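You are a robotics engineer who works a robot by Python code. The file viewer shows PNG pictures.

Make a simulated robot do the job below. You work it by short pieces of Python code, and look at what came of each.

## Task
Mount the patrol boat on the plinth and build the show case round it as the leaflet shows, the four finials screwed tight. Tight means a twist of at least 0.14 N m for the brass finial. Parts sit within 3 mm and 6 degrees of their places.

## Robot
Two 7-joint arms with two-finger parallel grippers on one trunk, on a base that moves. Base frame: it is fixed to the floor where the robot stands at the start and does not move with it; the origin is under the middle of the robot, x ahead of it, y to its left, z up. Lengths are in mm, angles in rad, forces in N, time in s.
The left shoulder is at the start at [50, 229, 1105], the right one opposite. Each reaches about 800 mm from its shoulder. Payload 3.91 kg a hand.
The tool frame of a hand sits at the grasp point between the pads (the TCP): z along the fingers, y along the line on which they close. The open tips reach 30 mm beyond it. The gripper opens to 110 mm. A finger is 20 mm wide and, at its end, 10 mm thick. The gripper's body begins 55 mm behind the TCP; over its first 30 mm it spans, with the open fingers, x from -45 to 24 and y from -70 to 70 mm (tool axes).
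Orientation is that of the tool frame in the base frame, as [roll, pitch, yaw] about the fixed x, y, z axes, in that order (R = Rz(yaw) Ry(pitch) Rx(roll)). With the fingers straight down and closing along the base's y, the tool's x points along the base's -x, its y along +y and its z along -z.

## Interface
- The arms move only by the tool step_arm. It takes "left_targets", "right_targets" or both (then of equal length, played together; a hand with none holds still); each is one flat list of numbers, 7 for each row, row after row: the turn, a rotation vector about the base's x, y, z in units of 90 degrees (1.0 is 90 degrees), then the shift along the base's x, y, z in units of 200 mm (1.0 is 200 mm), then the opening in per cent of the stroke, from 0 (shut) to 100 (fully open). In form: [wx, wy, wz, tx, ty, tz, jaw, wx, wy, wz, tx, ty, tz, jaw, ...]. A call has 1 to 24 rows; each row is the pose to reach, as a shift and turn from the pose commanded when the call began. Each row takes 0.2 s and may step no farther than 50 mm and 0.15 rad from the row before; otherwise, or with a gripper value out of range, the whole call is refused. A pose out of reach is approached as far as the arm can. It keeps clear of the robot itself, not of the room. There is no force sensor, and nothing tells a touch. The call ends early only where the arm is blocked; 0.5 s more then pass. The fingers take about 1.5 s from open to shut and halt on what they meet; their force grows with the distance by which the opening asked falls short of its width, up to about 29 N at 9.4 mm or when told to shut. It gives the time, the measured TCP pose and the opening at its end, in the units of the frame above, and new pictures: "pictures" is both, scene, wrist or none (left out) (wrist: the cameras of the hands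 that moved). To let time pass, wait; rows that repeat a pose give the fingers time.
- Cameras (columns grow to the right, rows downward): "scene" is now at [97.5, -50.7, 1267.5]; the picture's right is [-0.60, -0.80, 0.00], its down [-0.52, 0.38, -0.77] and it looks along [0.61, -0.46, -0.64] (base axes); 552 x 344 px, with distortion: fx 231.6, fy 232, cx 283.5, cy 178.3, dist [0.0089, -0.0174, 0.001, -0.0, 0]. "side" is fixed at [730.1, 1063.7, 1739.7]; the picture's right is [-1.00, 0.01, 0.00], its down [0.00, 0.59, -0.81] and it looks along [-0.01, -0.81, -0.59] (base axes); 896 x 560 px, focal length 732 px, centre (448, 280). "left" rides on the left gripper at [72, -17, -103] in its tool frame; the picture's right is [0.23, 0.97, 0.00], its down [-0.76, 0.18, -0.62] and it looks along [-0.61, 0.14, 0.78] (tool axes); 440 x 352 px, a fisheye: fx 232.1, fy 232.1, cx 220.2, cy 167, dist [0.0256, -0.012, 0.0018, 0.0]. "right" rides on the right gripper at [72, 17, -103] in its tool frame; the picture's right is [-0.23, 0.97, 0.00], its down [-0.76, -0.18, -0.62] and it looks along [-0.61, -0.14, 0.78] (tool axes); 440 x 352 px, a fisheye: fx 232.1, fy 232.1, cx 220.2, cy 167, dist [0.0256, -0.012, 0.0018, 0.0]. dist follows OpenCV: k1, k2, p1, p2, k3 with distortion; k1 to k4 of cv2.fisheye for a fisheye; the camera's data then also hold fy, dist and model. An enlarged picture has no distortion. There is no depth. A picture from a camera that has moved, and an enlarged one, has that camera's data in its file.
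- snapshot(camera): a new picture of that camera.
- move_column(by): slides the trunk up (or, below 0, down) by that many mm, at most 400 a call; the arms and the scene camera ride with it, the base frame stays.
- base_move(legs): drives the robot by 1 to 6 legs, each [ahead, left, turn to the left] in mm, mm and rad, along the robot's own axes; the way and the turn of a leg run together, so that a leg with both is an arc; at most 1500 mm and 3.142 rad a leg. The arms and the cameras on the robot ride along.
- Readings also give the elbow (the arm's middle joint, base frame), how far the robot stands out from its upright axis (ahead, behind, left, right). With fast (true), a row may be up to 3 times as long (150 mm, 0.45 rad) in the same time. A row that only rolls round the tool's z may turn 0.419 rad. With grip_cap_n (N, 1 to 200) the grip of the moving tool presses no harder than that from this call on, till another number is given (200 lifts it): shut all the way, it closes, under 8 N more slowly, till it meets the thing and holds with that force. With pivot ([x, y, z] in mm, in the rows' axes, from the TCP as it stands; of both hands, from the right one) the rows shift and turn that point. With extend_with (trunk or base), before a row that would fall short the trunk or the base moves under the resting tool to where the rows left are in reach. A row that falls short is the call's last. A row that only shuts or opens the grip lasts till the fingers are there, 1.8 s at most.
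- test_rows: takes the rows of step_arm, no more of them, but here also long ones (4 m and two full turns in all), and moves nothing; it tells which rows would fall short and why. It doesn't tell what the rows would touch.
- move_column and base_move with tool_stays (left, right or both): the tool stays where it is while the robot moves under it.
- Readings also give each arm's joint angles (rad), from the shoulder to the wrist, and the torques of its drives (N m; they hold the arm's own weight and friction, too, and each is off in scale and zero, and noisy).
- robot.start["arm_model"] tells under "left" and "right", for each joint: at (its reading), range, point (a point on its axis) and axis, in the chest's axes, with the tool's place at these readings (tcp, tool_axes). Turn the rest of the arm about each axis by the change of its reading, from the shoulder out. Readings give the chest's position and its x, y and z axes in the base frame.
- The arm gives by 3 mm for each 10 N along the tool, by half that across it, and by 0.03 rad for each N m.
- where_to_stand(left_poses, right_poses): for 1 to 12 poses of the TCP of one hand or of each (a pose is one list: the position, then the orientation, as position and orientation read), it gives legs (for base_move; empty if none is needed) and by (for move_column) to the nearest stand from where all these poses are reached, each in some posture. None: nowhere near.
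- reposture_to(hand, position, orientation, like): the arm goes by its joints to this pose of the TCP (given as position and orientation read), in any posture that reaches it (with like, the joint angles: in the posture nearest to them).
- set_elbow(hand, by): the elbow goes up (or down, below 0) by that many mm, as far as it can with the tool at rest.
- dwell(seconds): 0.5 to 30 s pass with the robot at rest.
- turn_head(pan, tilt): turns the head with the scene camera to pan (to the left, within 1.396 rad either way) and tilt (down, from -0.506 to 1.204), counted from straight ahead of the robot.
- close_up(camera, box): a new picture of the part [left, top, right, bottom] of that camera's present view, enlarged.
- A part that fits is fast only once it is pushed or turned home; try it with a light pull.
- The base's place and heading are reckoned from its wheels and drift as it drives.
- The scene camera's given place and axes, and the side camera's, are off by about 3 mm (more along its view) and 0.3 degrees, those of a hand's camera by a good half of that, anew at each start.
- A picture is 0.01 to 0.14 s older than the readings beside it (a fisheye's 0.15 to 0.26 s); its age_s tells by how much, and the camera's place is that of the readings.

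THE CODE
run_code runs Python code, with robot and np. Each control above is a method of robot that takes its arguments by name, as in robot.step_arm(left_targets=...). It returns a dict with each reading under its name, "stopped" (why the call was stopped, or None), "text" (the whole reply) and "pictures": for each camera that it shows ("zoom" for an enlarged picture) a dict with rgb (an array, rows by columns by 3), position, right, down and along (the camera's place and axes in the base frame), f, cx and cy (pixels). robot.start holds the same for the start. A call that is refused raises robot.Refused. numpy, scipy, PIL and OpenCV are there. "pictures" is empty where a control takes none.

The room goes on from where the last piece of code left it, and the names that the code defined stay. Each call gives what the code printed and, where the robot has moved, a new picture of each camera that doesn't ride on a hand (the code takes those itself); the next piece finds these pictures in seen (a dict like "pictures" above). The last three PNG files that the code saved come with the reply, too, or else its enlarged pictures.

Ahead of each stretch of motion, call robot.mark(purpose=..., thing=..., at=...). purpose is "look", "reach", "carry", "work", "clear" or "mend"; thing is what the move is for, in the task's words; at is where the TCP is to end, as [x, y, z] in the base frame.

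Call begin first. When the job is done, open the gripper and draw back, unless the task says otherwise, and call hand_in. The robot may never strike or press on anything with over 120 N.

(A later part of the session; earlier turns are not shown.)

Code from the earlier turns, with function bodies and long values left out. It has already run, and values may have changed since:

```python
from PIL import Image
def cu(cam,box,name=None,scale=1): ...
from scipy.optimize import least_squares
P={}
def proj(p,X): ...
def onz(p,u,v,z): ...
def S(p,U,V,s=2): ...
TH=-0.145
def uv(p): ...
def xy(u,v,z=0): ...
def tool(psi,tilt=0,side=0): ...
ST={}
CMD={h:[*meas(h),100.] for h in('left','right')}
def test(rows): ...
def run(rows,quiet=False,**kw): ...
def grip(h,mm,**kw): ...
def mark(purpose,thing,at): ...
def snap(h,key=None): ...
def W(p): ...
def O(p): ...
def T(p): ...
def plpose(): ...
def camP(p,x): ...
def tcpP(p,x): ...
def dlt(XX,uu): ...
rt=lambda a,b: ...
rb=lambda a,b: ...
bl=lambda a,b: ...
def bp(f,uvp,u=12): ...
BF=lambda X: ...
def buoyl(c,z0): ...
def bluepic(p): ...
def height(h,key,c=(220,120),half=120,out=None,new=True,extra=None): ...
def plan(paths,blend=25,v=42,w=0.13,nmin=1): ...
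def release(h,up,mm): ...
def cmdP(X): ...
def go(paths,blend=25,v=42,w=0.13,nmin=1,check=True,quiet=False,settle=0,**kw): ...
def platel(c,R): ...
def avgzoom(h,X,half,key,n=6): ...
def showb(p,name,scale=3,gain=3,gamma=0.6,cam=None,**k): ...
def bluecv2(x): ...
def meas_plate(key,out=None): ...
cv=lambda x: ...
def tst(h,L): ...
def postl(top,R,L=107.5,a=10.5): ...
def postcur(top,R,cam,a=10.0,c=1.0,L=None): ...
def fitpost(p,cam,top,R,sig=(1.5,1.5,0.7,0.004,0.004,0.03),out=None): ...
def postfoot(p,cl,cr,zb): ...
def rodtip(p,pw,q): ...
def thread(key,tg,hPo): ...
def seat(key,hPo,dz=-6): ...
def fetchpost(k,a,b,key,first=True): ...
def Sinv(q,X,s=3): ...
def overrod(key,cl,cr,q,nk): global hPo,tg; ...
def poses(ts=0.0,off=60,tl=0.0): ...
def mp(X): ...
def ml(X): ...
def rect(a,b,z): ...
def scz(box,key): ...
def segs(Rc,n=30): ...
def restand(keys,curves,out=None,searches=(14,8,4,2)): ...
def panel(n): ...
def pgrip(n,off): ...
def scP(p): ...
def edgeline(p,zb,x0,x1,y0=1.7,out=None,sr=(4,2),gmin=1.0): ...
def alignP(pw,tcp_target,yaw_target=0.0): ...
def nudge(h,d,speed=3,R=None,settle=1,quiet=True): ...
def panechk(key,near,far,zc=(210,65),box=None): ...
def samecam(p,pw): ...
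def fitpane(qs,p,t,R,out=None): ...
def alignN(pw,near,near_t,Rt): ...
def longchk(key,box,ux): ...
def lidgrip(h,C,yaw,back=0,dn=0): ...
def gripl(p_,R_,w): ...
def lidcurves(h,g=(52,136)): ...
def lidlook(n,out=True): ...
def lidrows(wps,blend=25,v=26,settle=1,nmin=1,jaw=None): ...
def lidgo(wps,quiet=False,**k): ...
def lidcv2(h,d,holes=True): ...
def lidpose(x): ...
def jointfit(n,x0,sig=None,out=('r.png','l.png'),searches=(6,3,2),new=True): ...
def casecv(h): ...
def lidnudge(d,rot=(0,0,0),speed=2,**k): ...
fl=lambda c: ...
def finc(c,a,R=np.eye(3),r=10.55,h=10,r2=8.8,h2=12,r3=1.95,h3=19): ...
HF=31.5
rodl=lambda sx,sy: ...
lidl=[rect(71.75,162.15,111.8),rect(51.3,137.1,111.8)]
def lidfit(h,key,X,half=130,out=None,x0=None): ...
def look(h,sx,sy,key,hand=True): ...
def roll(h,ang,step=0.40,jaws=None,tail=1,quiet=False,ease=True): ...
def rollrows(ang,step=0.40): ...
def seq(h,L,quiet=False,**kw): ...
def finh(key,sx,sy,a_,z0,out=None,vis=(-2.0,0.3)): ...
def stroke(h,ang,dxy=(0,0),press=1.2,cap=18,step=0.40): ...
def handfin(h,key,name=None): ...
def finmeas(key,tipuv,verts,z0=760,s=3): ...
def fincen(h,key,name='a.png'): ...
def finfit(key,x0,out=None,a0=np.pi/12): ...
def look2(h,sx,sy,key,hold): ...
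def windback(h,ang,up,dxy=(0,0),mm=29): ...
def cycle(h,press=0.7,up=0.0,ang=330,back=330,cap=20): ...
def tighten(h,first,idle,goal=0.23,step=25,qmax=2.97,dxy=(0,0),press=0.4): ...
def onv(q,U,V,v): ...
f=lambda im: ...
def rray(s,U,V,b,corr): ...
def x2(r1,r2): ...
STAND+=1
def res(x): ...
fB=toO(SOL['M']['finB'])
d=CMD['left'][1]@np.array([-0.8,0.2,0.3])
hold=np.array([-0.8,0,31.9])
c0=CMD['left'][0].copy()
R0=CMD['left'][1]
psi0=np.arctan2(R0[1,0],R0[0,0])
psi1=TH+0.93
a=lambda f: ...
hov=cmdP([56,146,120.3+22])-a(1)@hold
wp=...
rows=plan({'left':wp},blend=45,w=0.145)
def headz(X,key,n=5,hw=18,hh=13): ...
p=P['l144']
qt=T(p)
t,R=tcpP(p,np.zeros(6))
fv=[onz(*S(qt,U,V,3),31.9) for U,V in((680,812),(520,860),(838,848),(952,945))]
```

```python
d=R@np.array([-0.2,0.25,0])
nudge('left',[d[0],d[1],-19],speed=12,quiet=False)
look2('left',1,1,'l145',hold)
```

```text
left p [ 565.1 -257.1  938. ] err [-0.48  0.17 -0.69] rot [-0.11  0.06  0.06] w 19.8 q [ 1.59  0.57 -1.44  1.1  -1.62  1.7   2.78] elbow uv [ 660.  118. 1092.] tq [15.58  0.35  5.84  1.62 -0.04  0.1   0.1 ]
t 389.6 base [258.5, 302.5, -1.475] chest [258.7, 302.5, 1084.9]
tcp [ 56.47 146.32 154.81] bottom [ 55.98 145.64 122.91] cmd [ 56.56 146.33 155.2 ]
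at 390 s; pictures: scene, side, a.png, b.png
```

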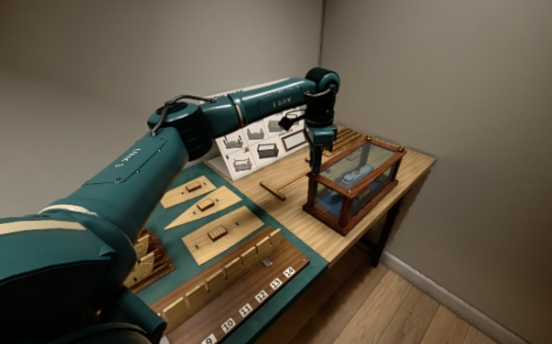

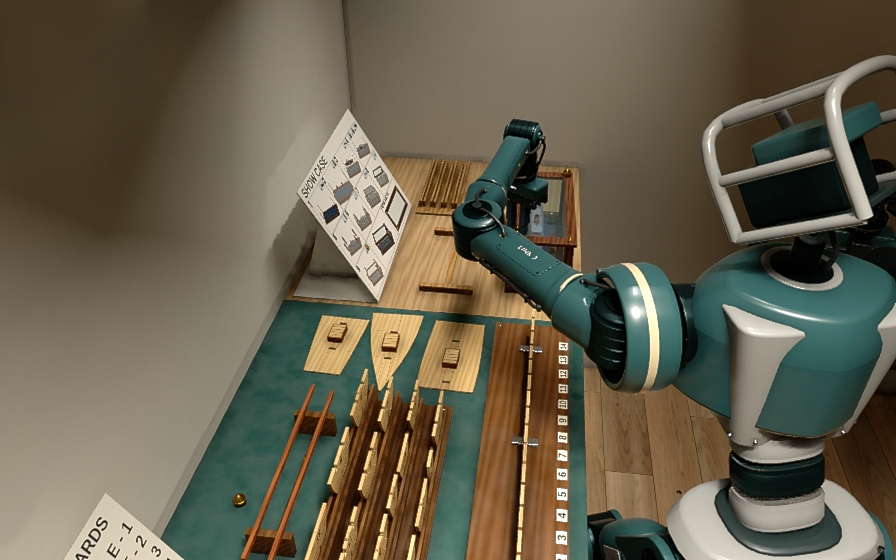

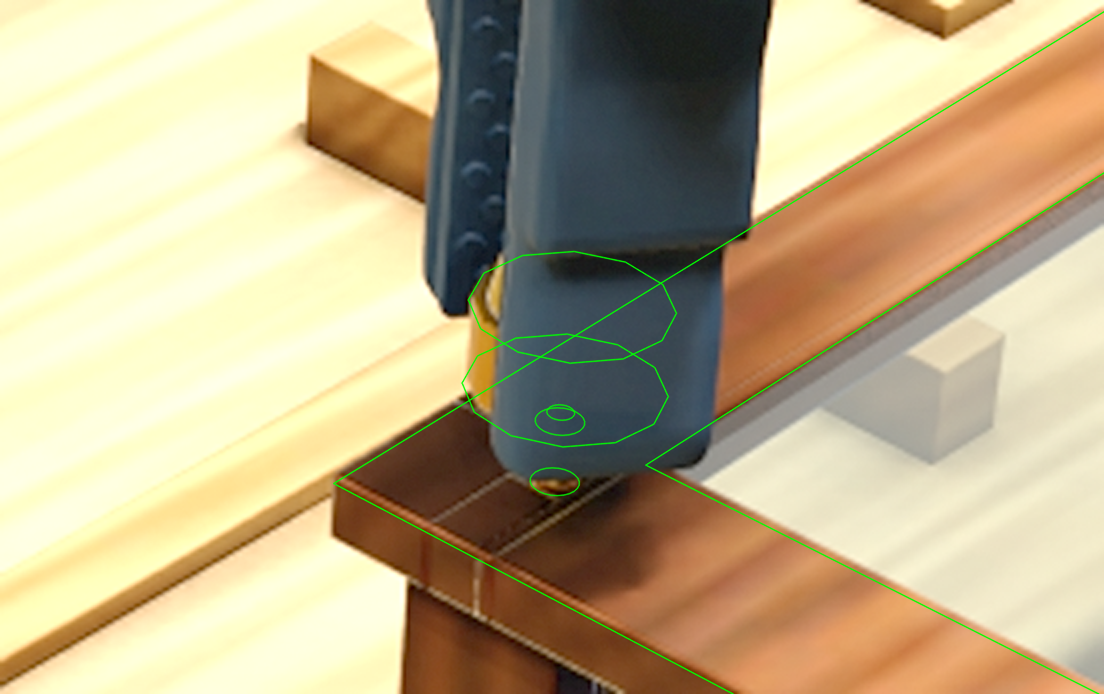

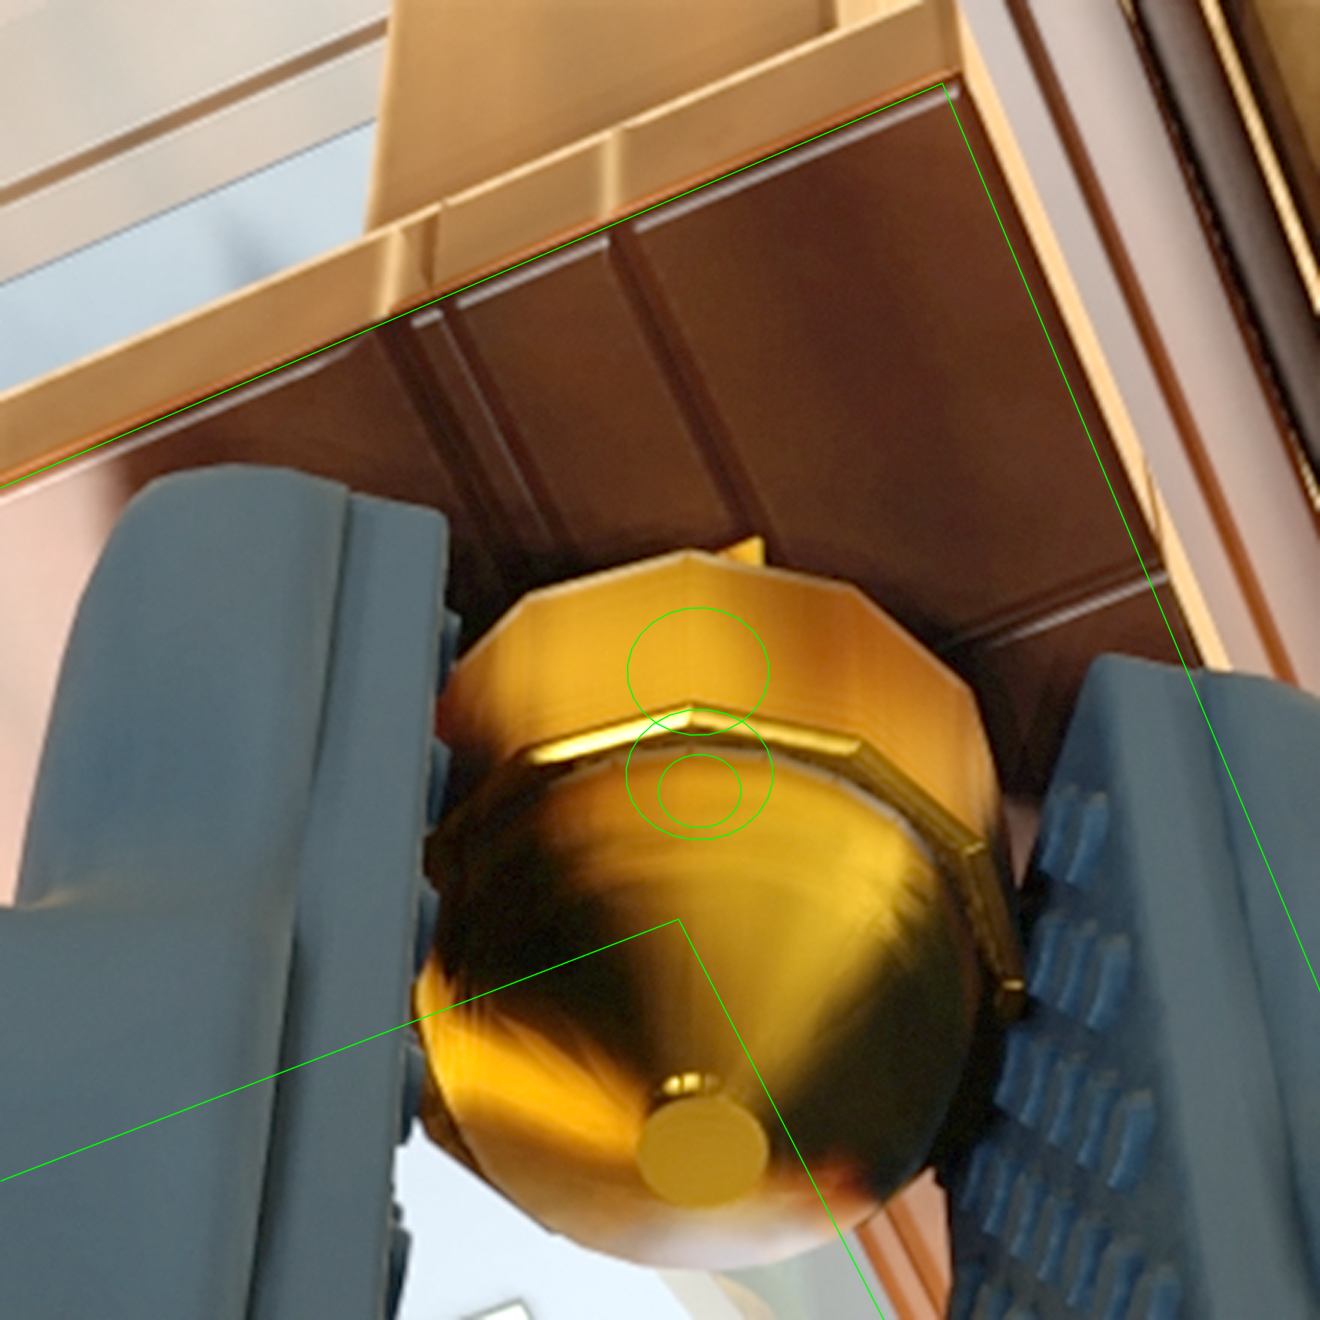

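```python
c1=onz(*S(T(P['l144']),745,627,3),61.5);c2=onz(*S(T(P['l145']),762,538,3),61.5-19.4)
off=np.array([-1.2,0.1,0])+(c2-c1)*[1,1,0]-[-0.8,-0.15,0];print(c1,c2,'rod-finial',off)
assert np.hypot(*off[:2])<1.4
d=R@off*0.6
nudge('left',[d[0],d[1],-10.6],speed=5,quiet=False)
look('left',1,1,'l146',hand=False);handfin('left','l147','b.png');
```

```text
[ 3.24  1.35 61.5 ] [ 5.43  0.67 42.1 ] rod-finial [ 1.79 -0.44  0.  ]
Traceback (most recent call last):
  File "code211", line 3, in <module>
    assert np.hypot(*off[:2])<1.4
           ^^^^^^^^^^^^^^^^^^^^^^
AssertionError
at 390 s; pictures: none, as the robot has not moved
```

```python
A=[(923,212),(745,627),(610,352),(432,428),(1110,662),(633,343)];B=[(960,88),(762,538),(608,240),(413,323),(1168,575),(636,229)]
q1=T(P['l144']);q2=T(P['l145']);X=np.array([onz(*S(q1,*a,3),61.8) for a in A])
so=least_squares(lambda d:np.concatenate([Sinv(q2,x+d,3)-np.array(b) for x,b in zip(X,B)]),[0,0,-19.]);print(so.x,so.fun.round(1))
print([P[k].get('age_s') for k in('l144','l145','sl144','sl145')])
p=avgzoom('left',cmdP([56,146,118]),32,'l146',n=3);showb(p,'b.png',3,2,0.6,cam=camP(p,np.zeros(6)),lines=rodl(1,1)+lidl);print(p.get('age_s'))
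```

```text
[  0.95  -0.37 -16.85] [ 0.1 -1.5 -1.   0.5  2.6 -0.5 -0.6 -0.6 -1.5  1.4  0.3  0.7]
[0.253, 0.251, 0.021, 0.019]
0.251
at 390 s; pictures: b.png
```

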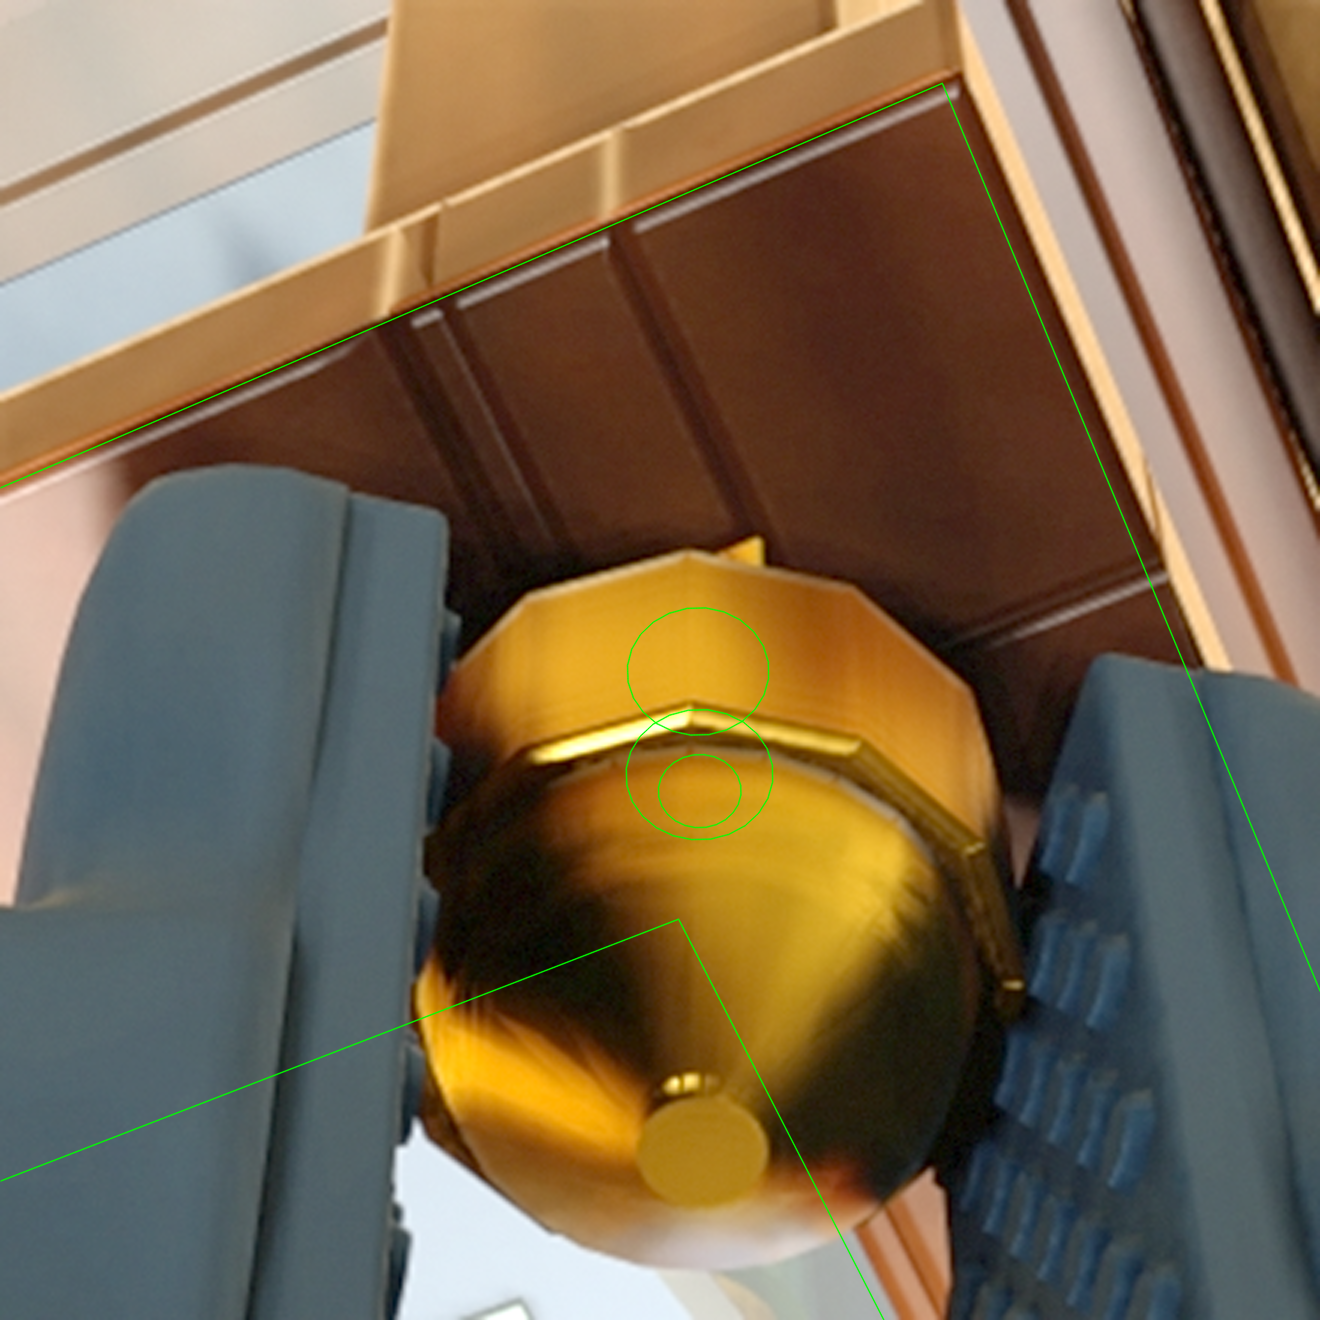

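```python
d=R@np.array([0.4,-0.1,0])
nudge('left',[d[0],d[1],-10.6],speed=5,quiet=False)
look('left',1,1,'l147',hand=False);handfin('left','l148','b.png');
```

```text
left p [ 565.9 -258.4  930.6] err [ 0.11 -1.48  2.51] rot [-0.19  0.14  0.06] w 19.8 q [ 1.57  0.57 -1.44  1.1  -1.63  1.68  2.78] elbow uv [ 660.  122. 1088.] tq [12.32  0.59  4.56  1.5   0.05 -0.02  0.04]
t 390.6 base [258.5, 302.5, -1.475] chest [258.5, 302.9, 1085.0]
tcp [ 56.83 146.54 147.2 ] bottom [ 56.79 146.43 115.7 ] cmd [ 56.72 146.71 144.6 ]
at 391 s; pictures: scene, side, a.png, b.png
```

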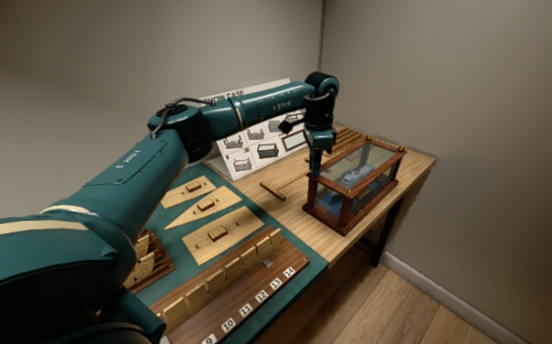

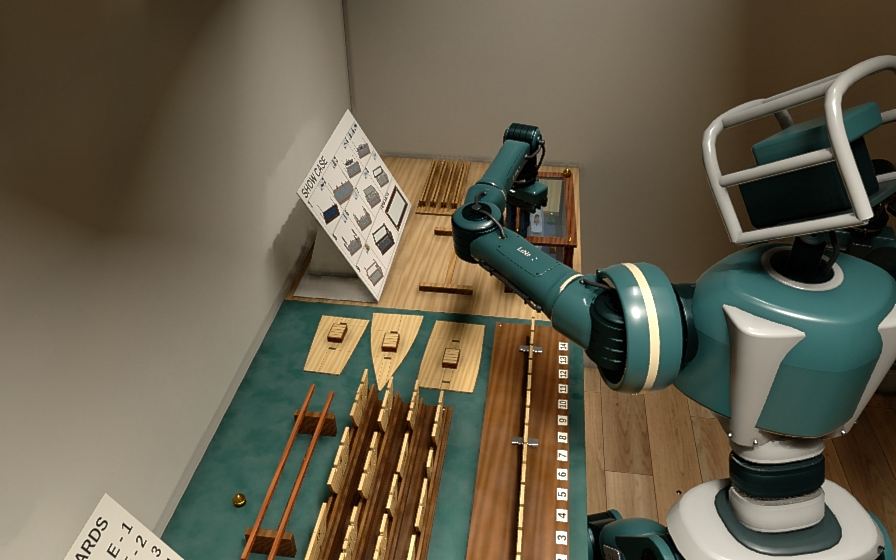

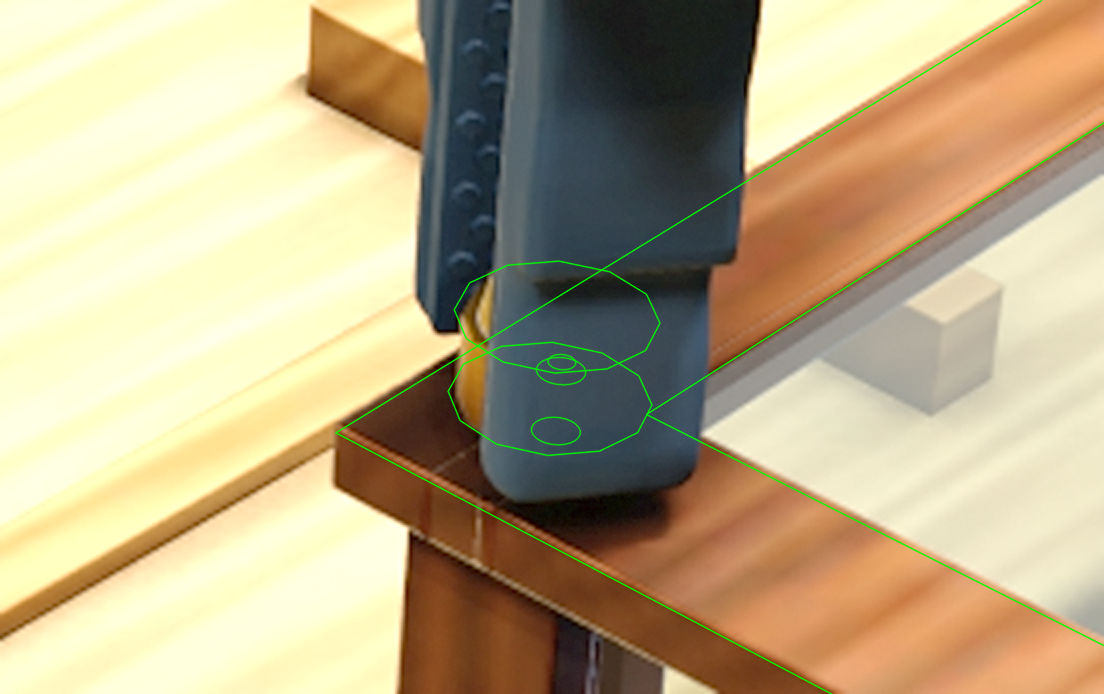

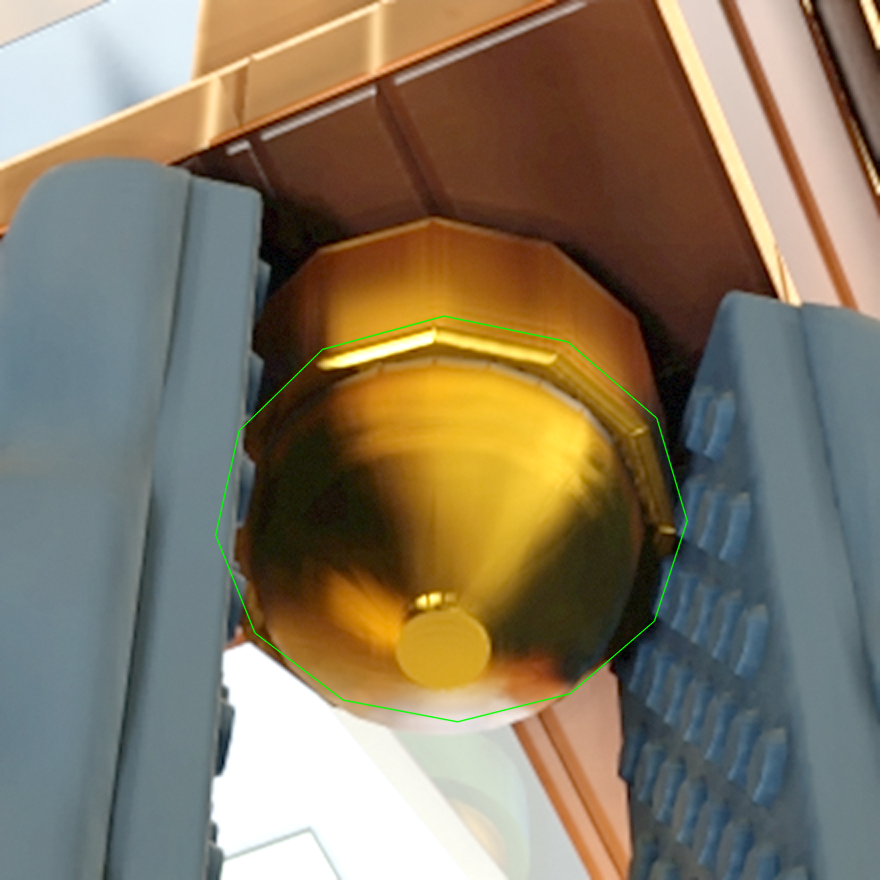

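```python
mark('work','brass finial',cmdP([56,146,111.8+HF]))
d=plpose()[1]@np.array([-0.4,-0.5,0]);ang=np.radians(325)
seq('left',[(0,d,0)]+[(t_,d,0) for t_ in rollrows(ang)]+[(ang,d,0)])
windback('left',np.radians(330),1.5)
look('left',1,1,'l149',hand=False);handfin('left','l150','b.png');
```

```text
left p [ 565.5 -257.4  929.7] err [ 0.18 -0.04  1.61] rot [-0.24 -0.05  0.35] w 19.8 q [ 1.58  0.58 -1.47  1.11 -1.61  1.67 -2.88] elbow uv [ 659.  123. 1090.] tq [13.8  -0.43  4.4   0.79 -0.02  0.12 -0.01]
t 394.4 base [258.5, 302.5, -1.475] chest [258.6, 302.9, 1084.9]
left p [ 565.3 -257.2  929.2] err [-0.02  0.16 -0.39] rot [-0.15  0.    0.27] w 28.7 q [ 1.55  0.57 -1.43  1.11 -1.65  1.68  2.88] elbow uv [ 659.  119. 1087.] tq [16.14  0.88  5.91  1.52  0.02  0.24  0.05]
t 398.5 base [258.5, 302.4, -1.475] chest [259.3, 304.1, 1088.7]
tcp [ 56.48 147.12 145.94] bottom [ 56.5  147.04 114.44] cmd [ 56.32 146.21 146.1 ]
at 399 s; pictures: scene, side, a.png, b.png
```

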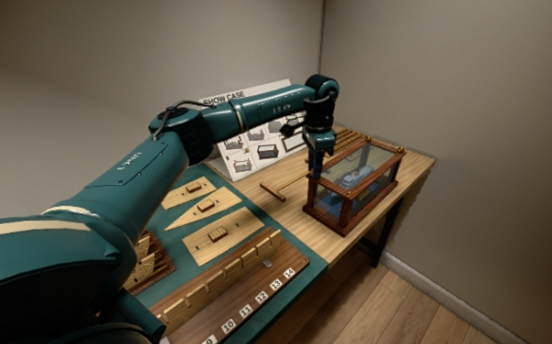

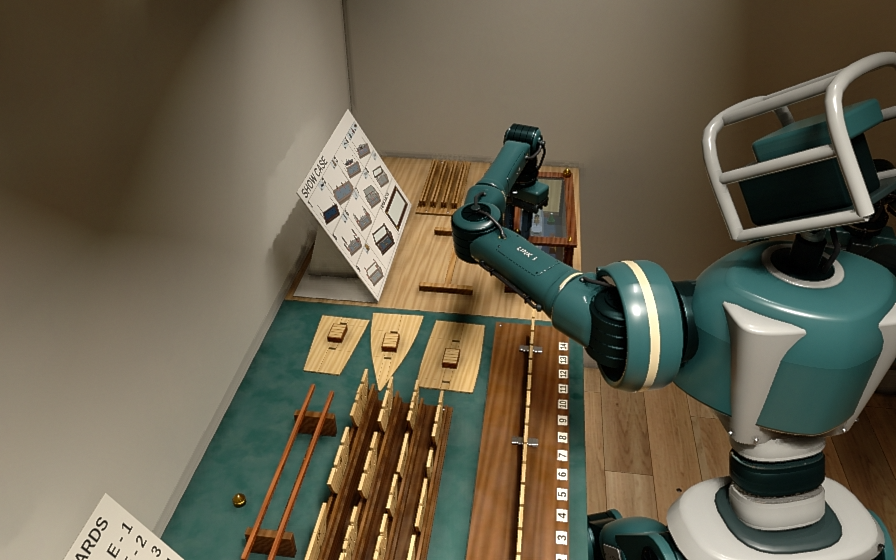

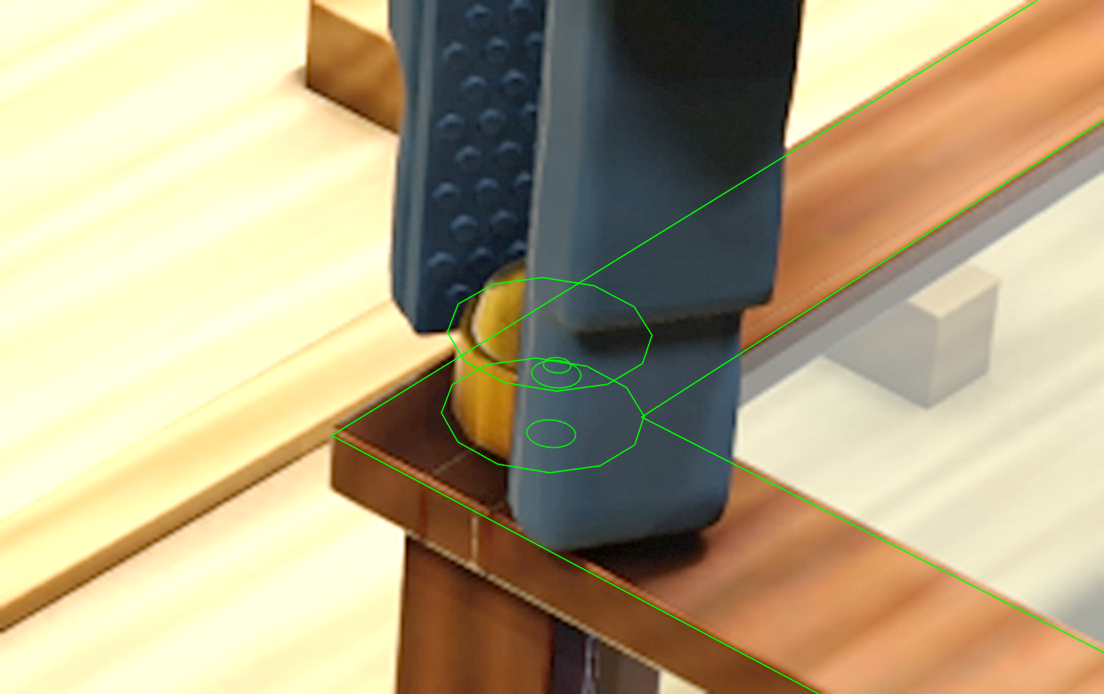

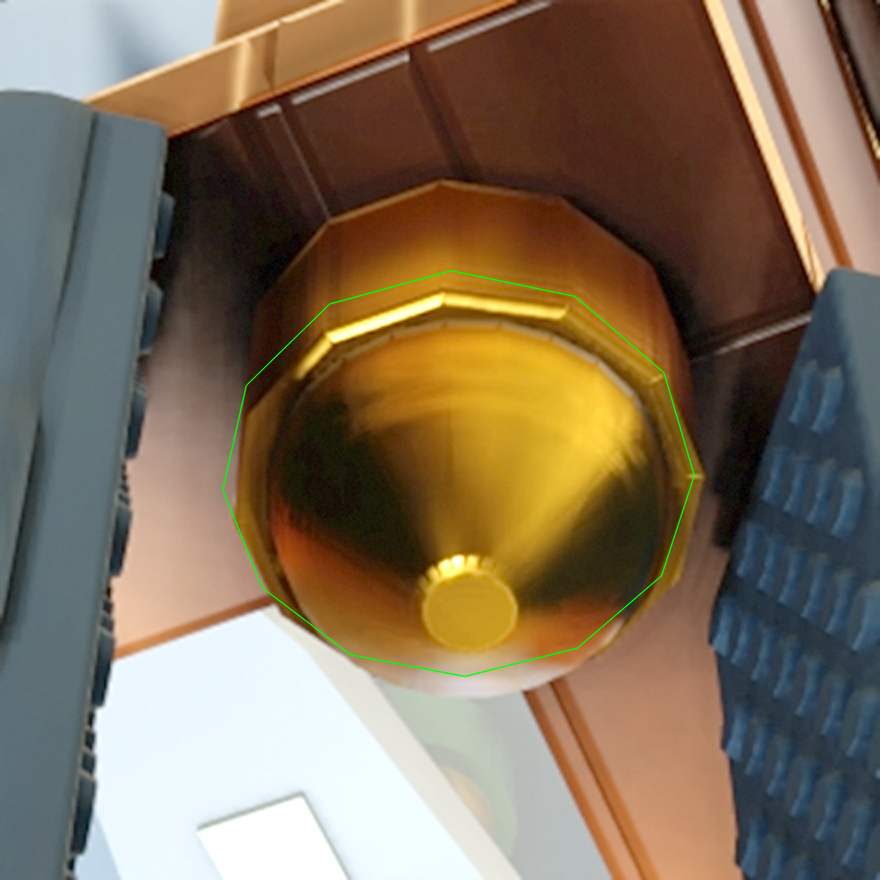

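```python
idl=[0.08,-0.04,0.05,-0.02,0.02,0.1,0.04,-0.01,0.05]
for i in range(3):
    stroke('left',np.radians(330),(-0.35,-0.5) if i==0 else (0,0),press=0.65,cap=20);tq=ST['left_joint torques'][6];idl.append(tq)
    if abs(tq-0.03)>0.14: break
    windback('left',np.radians(330 if i<2 else 300),0);idl.append(ST['left_joint torques'][6])
print(idl,np.mean(idl),np.std(idl))
look('left',1,1,'l151',hand=False);handfin('left','l152','b.png');
```

```text
left p [ 564.9 -258.3  928.2] err [-0.01 -0.49 -0.74] rot [-0.2   0.19 -0.16] w 20.0 q [ 1.57  0.57 -1.47  1.1  -1.62  1.66 -2.89] elbow uv [ 659.  122. 1094.] tq [15.26  0.58  5.91  1.02  0.1   0.09  0.04]
t 403.1 base [258.4, 302.5, -1.475] chest [259.3, 304.2, 1088.7]
left p [ 564.4 -258.2  928.2] err [-0.51 -0.39 -0.74] rot [-0.12 -0.32  0.44] w 28.7 q [ 1.54  0.57 -1.41  1.1  -1.67  1.69  2.88] elbow uv [ 659.  118. 1084.] tq [14.93  0.36  5.59  1.36 -0.03  0.17  0.05]
t 407.1 base [258.5, 302.4, -1.475] chest [257.9, 304.2, 1090.4]
left p [ 565.5 -258.7  926.9] err [ 0.59 -0.89 -1.39] rot [-0.03  0.16 -0.16] w 19.7 q [ 1.57  0.57 -1.47  1.1  -1.62  1.66 -2.9 ] elbow uv [ 662.  117. 1092.] tq [15.31  0.09  5.96  1.31  0.06  0.2   0.09]
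t 411.5 base [258.4, 302.5, -1.475] chest [257.8, 304.3, 1090.4]
left p [ 565.3 -258.7  927.2] err [ 0.39 -0.89 -1.09] rot [-0.11  0.14  0.27] w 28.4 q [ 1.52  0.57 -1.39  1.1  -1.68  1.69  2.87] elbow uv [ 660.  118. 1082.] tq [15.45  0.73  5.83  1.49 -0.12  0.03  0.06]
t 415.6 base [258.5, 302.4, -1.475] chest [258.2, 303.5, 1092.7]
left p [ 564.3 -258.4  926.2] err [-0.61 -0.59 -1.44] rot [-0.09  0.17 -0.05] w 19.7 q [ 1.56  0.57 -1.46  1.1  -1.62  1.66 -2.89] elbow uv [ 661.  122. 1091.] tq [15.72  0.45  5.71  1.16  0.02  0.23 -0.03]
t 420.1 base [258.5, 302.5, -1.475] chest [258.2, 303.6, 1092.7]
left p [ 564.7 -258.9  926.4] err [-0.21 -1.09 -1.24] rot [-0.23  0.04  0.25] w 28.7 q [ 1.52  0.57 -1.4   1.11 -1.68  1.68  2.35] elbow uv [ 661.  121. 1085.] tq [15.93  0.58  5.54  1.24  0.02  0.17  0.02]
t 423.9 base [258.5, 302.4, -1.475] chest [258.2, 303.5, 1093.0]
[0.08, -0.04, 0.05, -0.02, 0.02, 0.1, 0.04, -0.01, 0.05, 0.04, 0.05, 0.09, 0.06, -0.03, 0.02] 0.03333333333333333 0.041579909678700476
tcp [ 56.07 145.34 142.9 ] bottom [ 56.08 145.22 111.4 ] cmd [ 55.97 145.71 144.15]
at 424 s; pictures: scene, side, a.png, b.png
```

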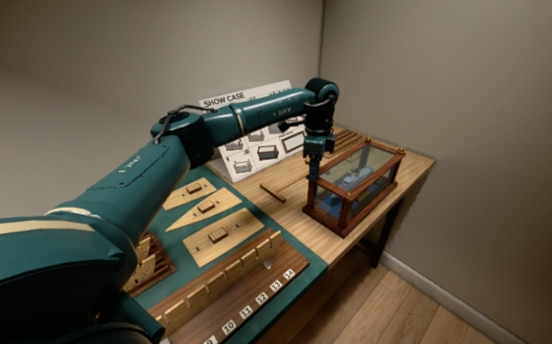

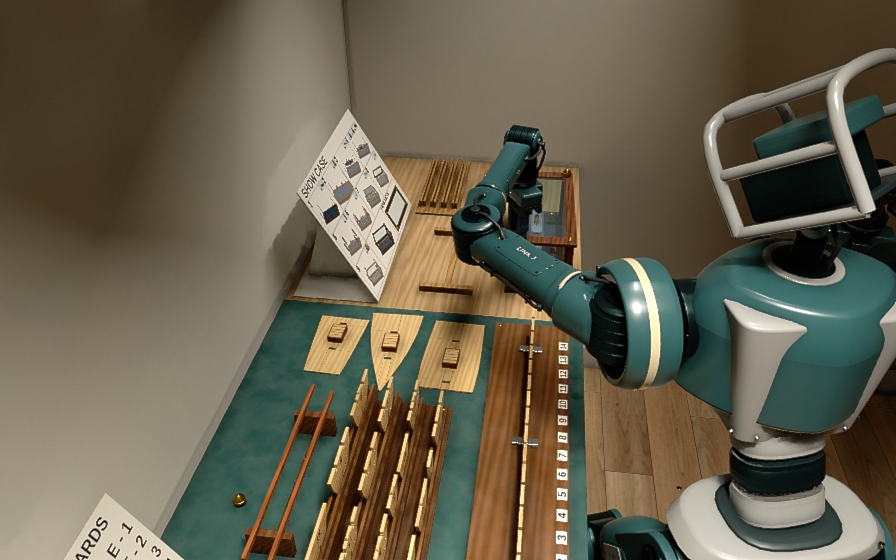

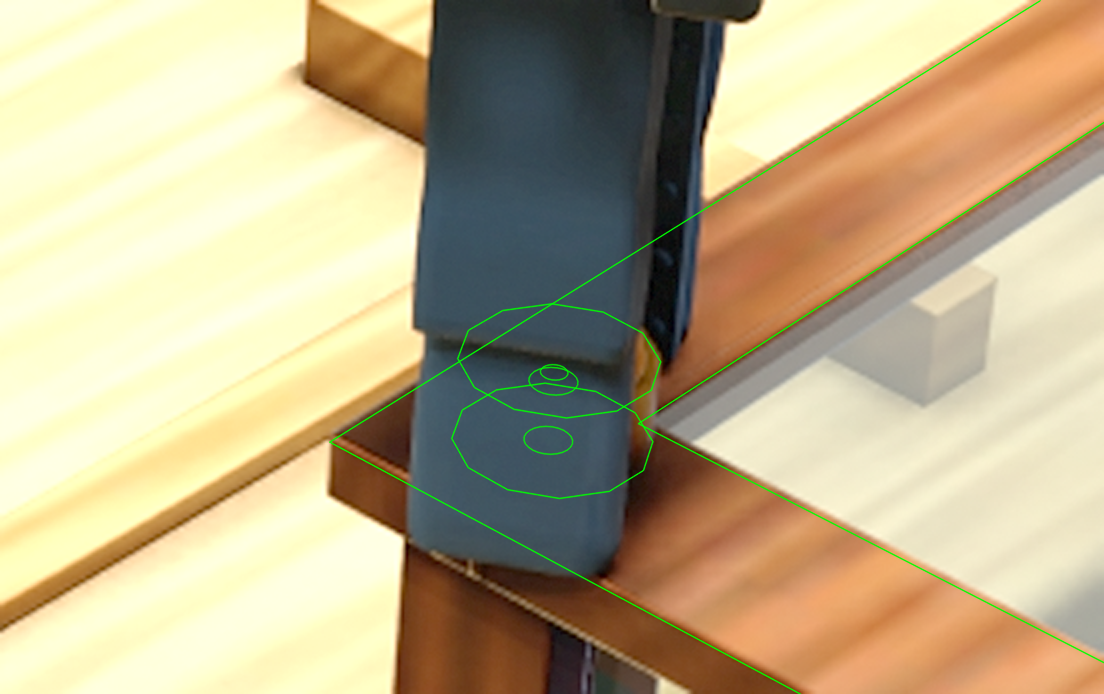

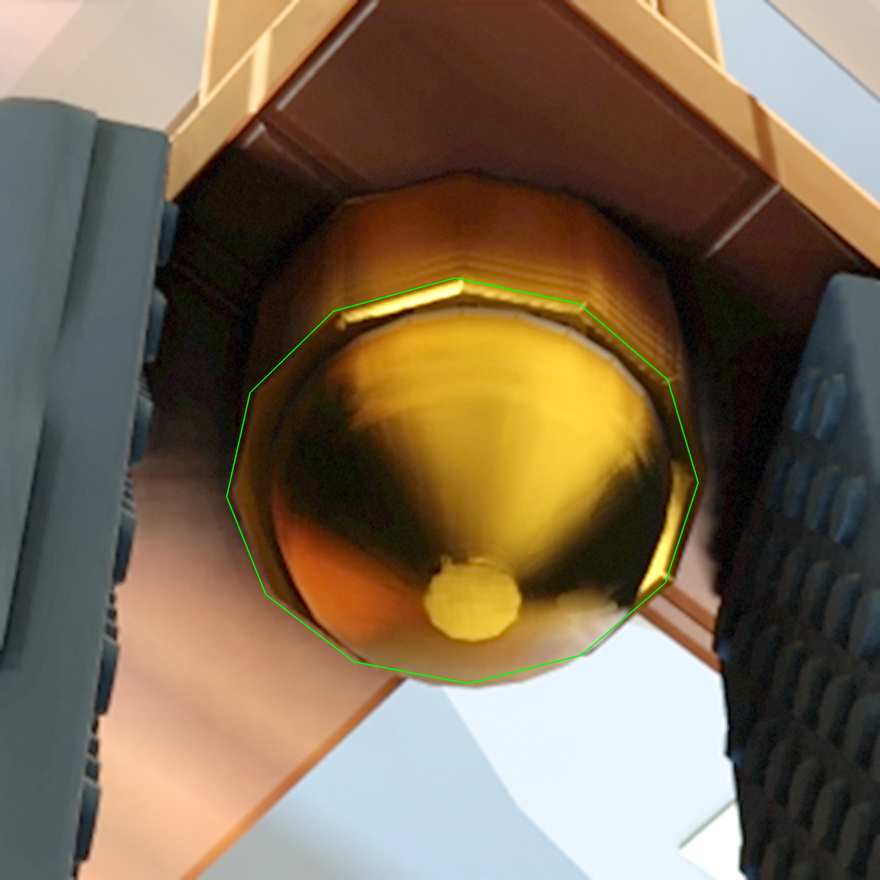

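```python
def tighten(h,first,idle,goal=0.23,step=25,qmax=2.97,dxy=(0,0),press=0.0):
    sg=1 if h=='right' else -1;net=lambda:round(sg*(ST[h+'_joint torques'][6]-idle),2)
    d=np.array([0,0,-press]);ang=np.radians(first)
    seq(h,[(0,0*d,0)]+([(0,d,0)] if press else [])+[(t_,d,0) for t_ in rollrows(ang,0.33)]+[(ang,d,0)],grip_cap_n=200)
    tot=first;log=[(tot,net(),ST[h+'_width'])]
    while (log[-1][1]<goal or len(log)<2) and sg*ST[h+'_joint angles'][6]+np.radians(step)<qmax:
        if len(log)>1 and log[-2][1]>0.15 and log[-1][1]<log[-2][1]-0.09: break
        seq(h,[(np.radians(step/2),np.zeros(3),0),(np.radians(step),np.zeros(3),0)],quiet=True);tot+=step
        log.append((tot,net(),ST[h+'_width']))
    print(log);return log
tighten('left',175,0.033)
look('left',1,1,'l153',hand=False);handfin('left','l154','b.png');
```

```text
left p [ 565.3 -257.9  926.5] err [ 0.39 -0.09 -1.14] rot [-0.24  0.02  0.44] w 19.5 q [ 1.55  0.58 -1.44  1.11 -1.64  1.67 -0.7 ] elbow uv [ 662.  121. 1089.] tq [16.91  0.03  5.77  1.94  0.55  0.35 -0.19]
t 426.9 base [258.5, 302.4, -1.475] chest [258.4, 303.2, 1093.0]
[(175, 0.22, 19.5), (200, 0.07, 19.4)]
tcp [ 56.85 146.18 142.98] bottom [ 56.79 146.13 111.48] cmd [ 55.97 145.71 144.15]
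at 428 s; pictures: scene, side, a.png, b.png
```

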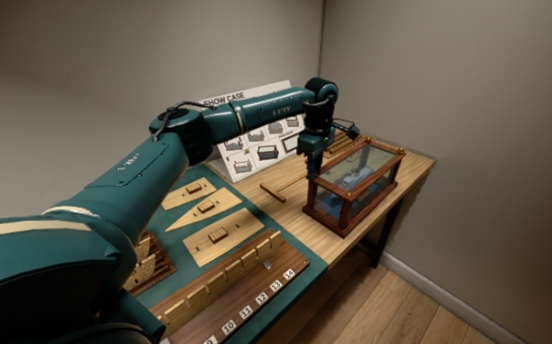

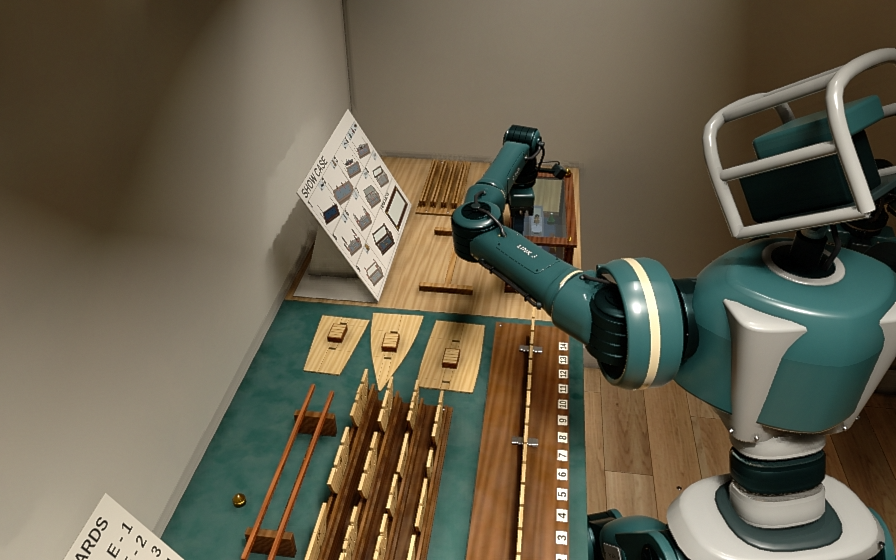

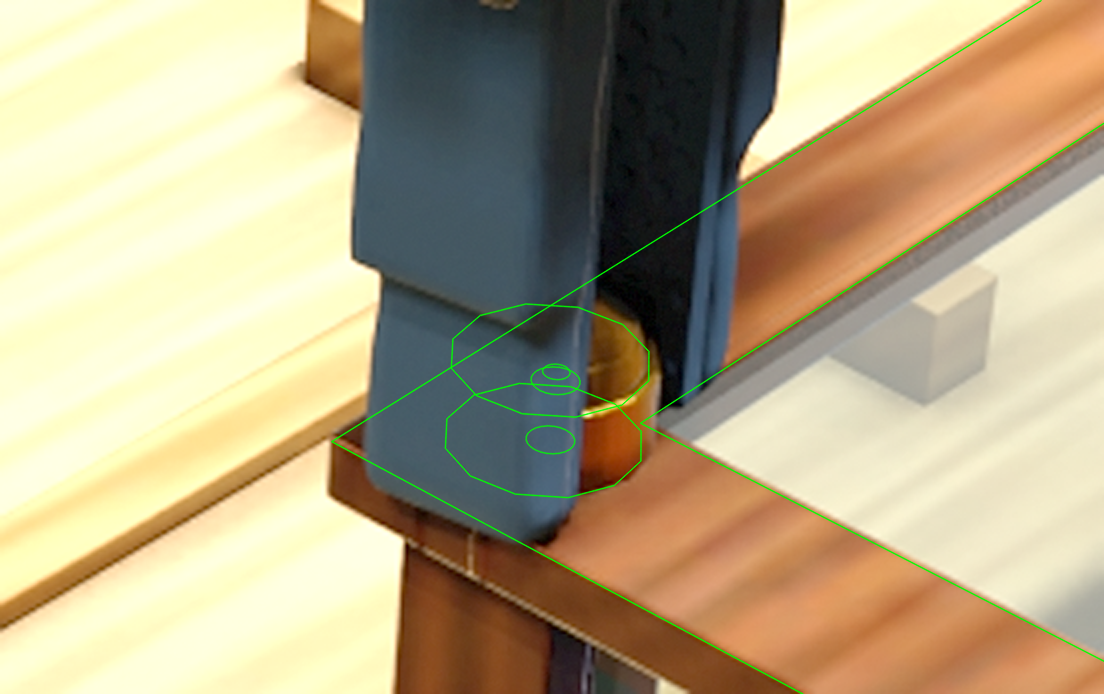

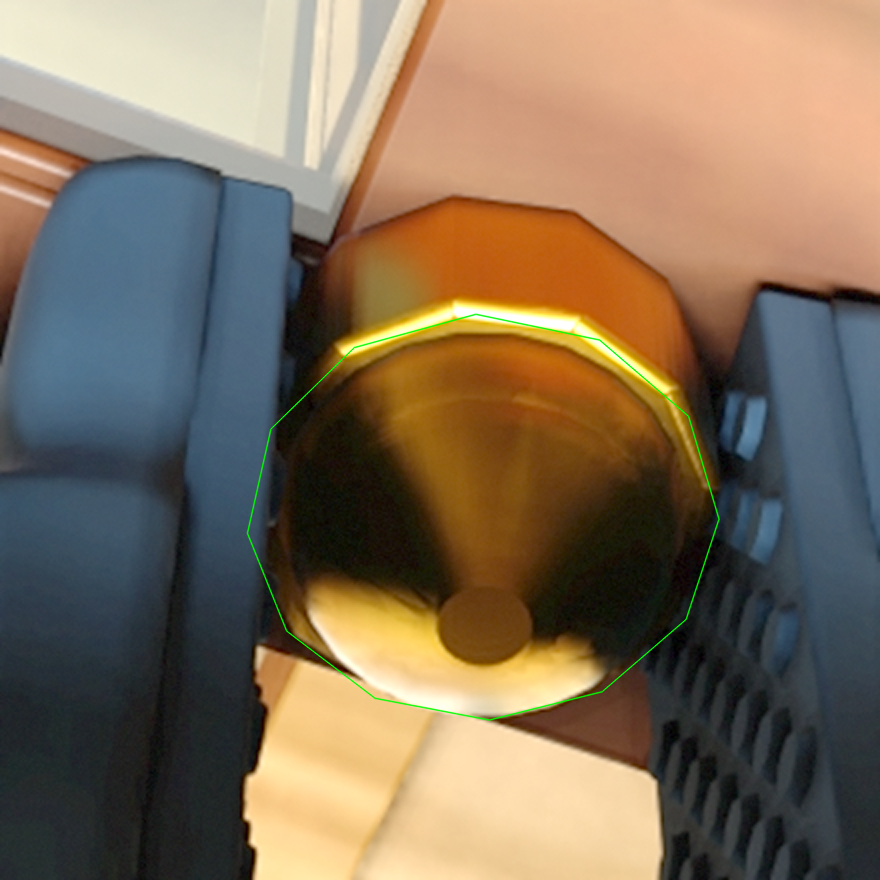

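```python
seq('left',[(np.radians(10),np.zeros(3),0),(np.radians(10),np.zeros(3),0)])
handfin('left','l155','b.png');
```

```text
left p [ 563.4 -258.1  926.7] err [-1.51 -0.29 -0.94] rot [-0.07  0.13  0.59] w 20.0 q [ 1.55  0.57 -1.45  1.11 -1.64  1.66 -1.31] elbow uv [ 661.  120. 1090.] tq [18.23  0.56  7.21  1.56  0.22  0.31 -0.11]
t 428.8 base [258.4, 302.4, -1.475] chest [258.4, 303.1, 1093.0]
at 429 s; pictures: scene, side, b.png
```

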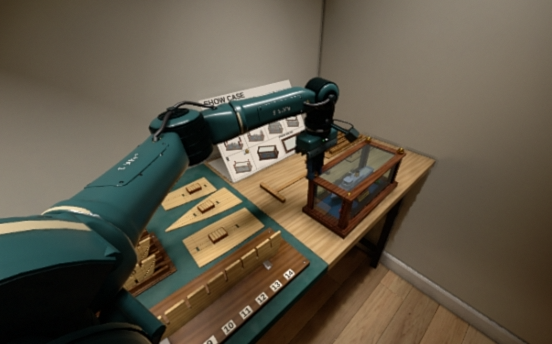

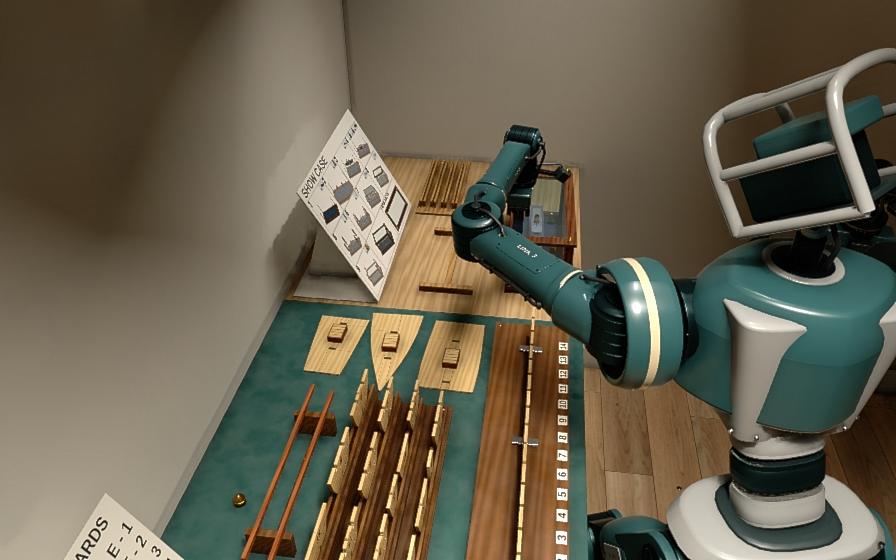

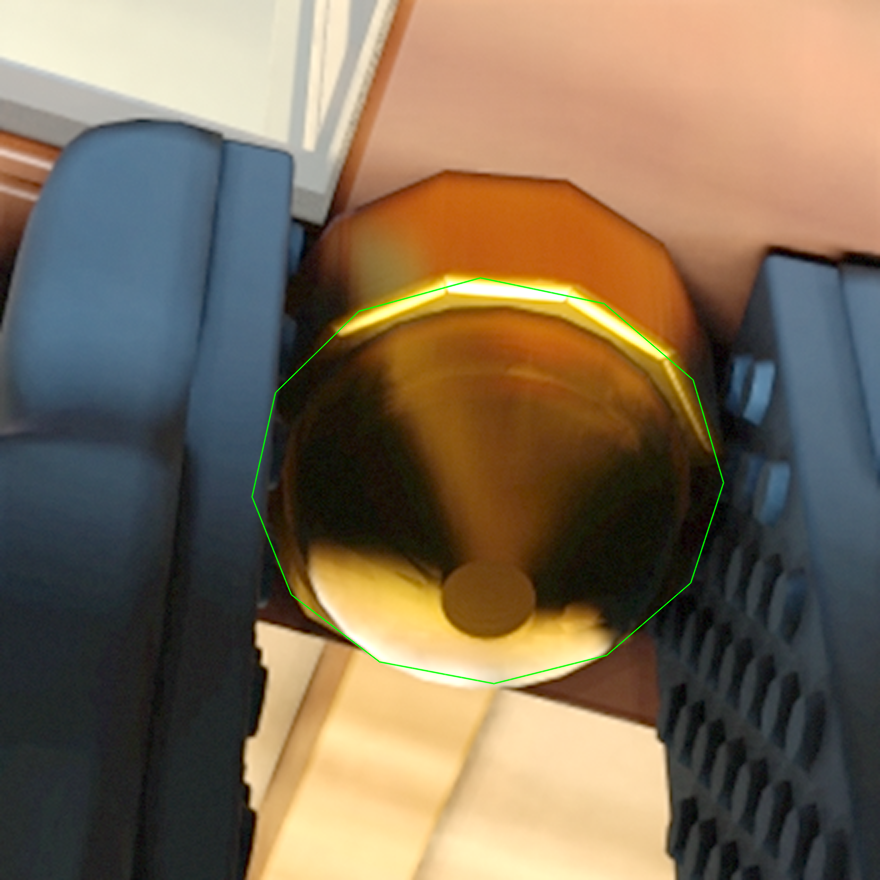

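```python
c0=CMD['left'][0].copy();R0=CMD['left'][1];psi0=np.arctan2(R0[1,0],R0[0,0]);psi1=TH-1.30;print(np.degrees(psi0-TH),uv(fB))
mark('clear','brass finial',c0+[0,0,40])
grip('left',32,quiet=True)
mark('reach','brass finial',[fB[0],fB[1],792])
a=lambda f:tool(psi0+f*(psi1-psi0));hov=np.array([fB[0],fB[1],824.])
wp=[(c0+[0,0,40],a(0.05),None,30),(xy(720,20,975),a(0.5),None,42),(xy(900,290,965),a(0.9),None,42),(hov+[0,0,105]+xy(-8,-14,0),a(1),None,42),(hov+[0,0,50],a(1),None,36),(hov,a(1),None,25)]
rows=plan({'left':wp},blend=40,v=46);print(len(rows['left']),test(rows))
for p_,R_,j in rows['left']: print(uv(p_).round(),end=' ')
s=snap('side');s['stand']=STAND;s['cam']='side';z=cu('side',[40,430,330,560]);z['cam']='side';z['stand']=STAND
Image.fromarray(z['rgb']).save('a.png')
print([uv(onz(W(s),105,494,zz)).round() for zz in(900,1000,1050,1100)],uv(onz(W(s),180,559,800)))
```

```text
178.28507494716663 [1011.98  448.23  777.47]
41 left hand would fall short: row 9, 10, 11, 12, 13, 14, 15, 16 (row 9: joint 7 at its end (1 is at the shoulder); short by 19.0 mm and 0.157 rad; another posture of the arm reaches the last pose; with extend_with the robot looks for a place from which the rows are in reach)
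[ 596. -173.  936.] [ 596. -173.  955.] [ 601. -166.  966.] [ 608. -155.  968.] [ 616. -142.  969.] [ 624. -129.  969.] [ 633. -117.  970.] [ 641. -104.  970.] [649. -91. 971.] [657. -79. 971.] [665. -66. 972.] [673. -54. 972.] [681. -41. 973.] [689. -28. 973.] [697. -16. 974.] [705.  -3. 974.] [714.  11. 974.] [724.  26. 974.] [736.  43. 974.] [749.  63. 973.] [762.  83. 973.] [775. 102. 972.] [788. 122. 971.] [801. 142. 970.] [815. 162. 970.] [828. 182. 969.] [841. 202. 968.] [854. 221. 968.] [867. 241. 967.] [881. 261. 966.] [896. 284. 964.] [917. 313. 959.] [941. 346. 951.] [965. 380. 943.] [989. 413. 934.] [1006.  438.  912.] [1011.  446.  879.] [1012.  448.  851.] [1012.  448.  834.] [1012.  448.  826.] [1012.  448.  824.] [array([1133.,  583.,  900.]), array([1066.,  652., 1000.]), array([1032.,  686., 1050.]), array([ 999.,  721., 1100.])] [1036.06  605.53  800.  ]
at 430 s; pictures: scene, side, a.png
```

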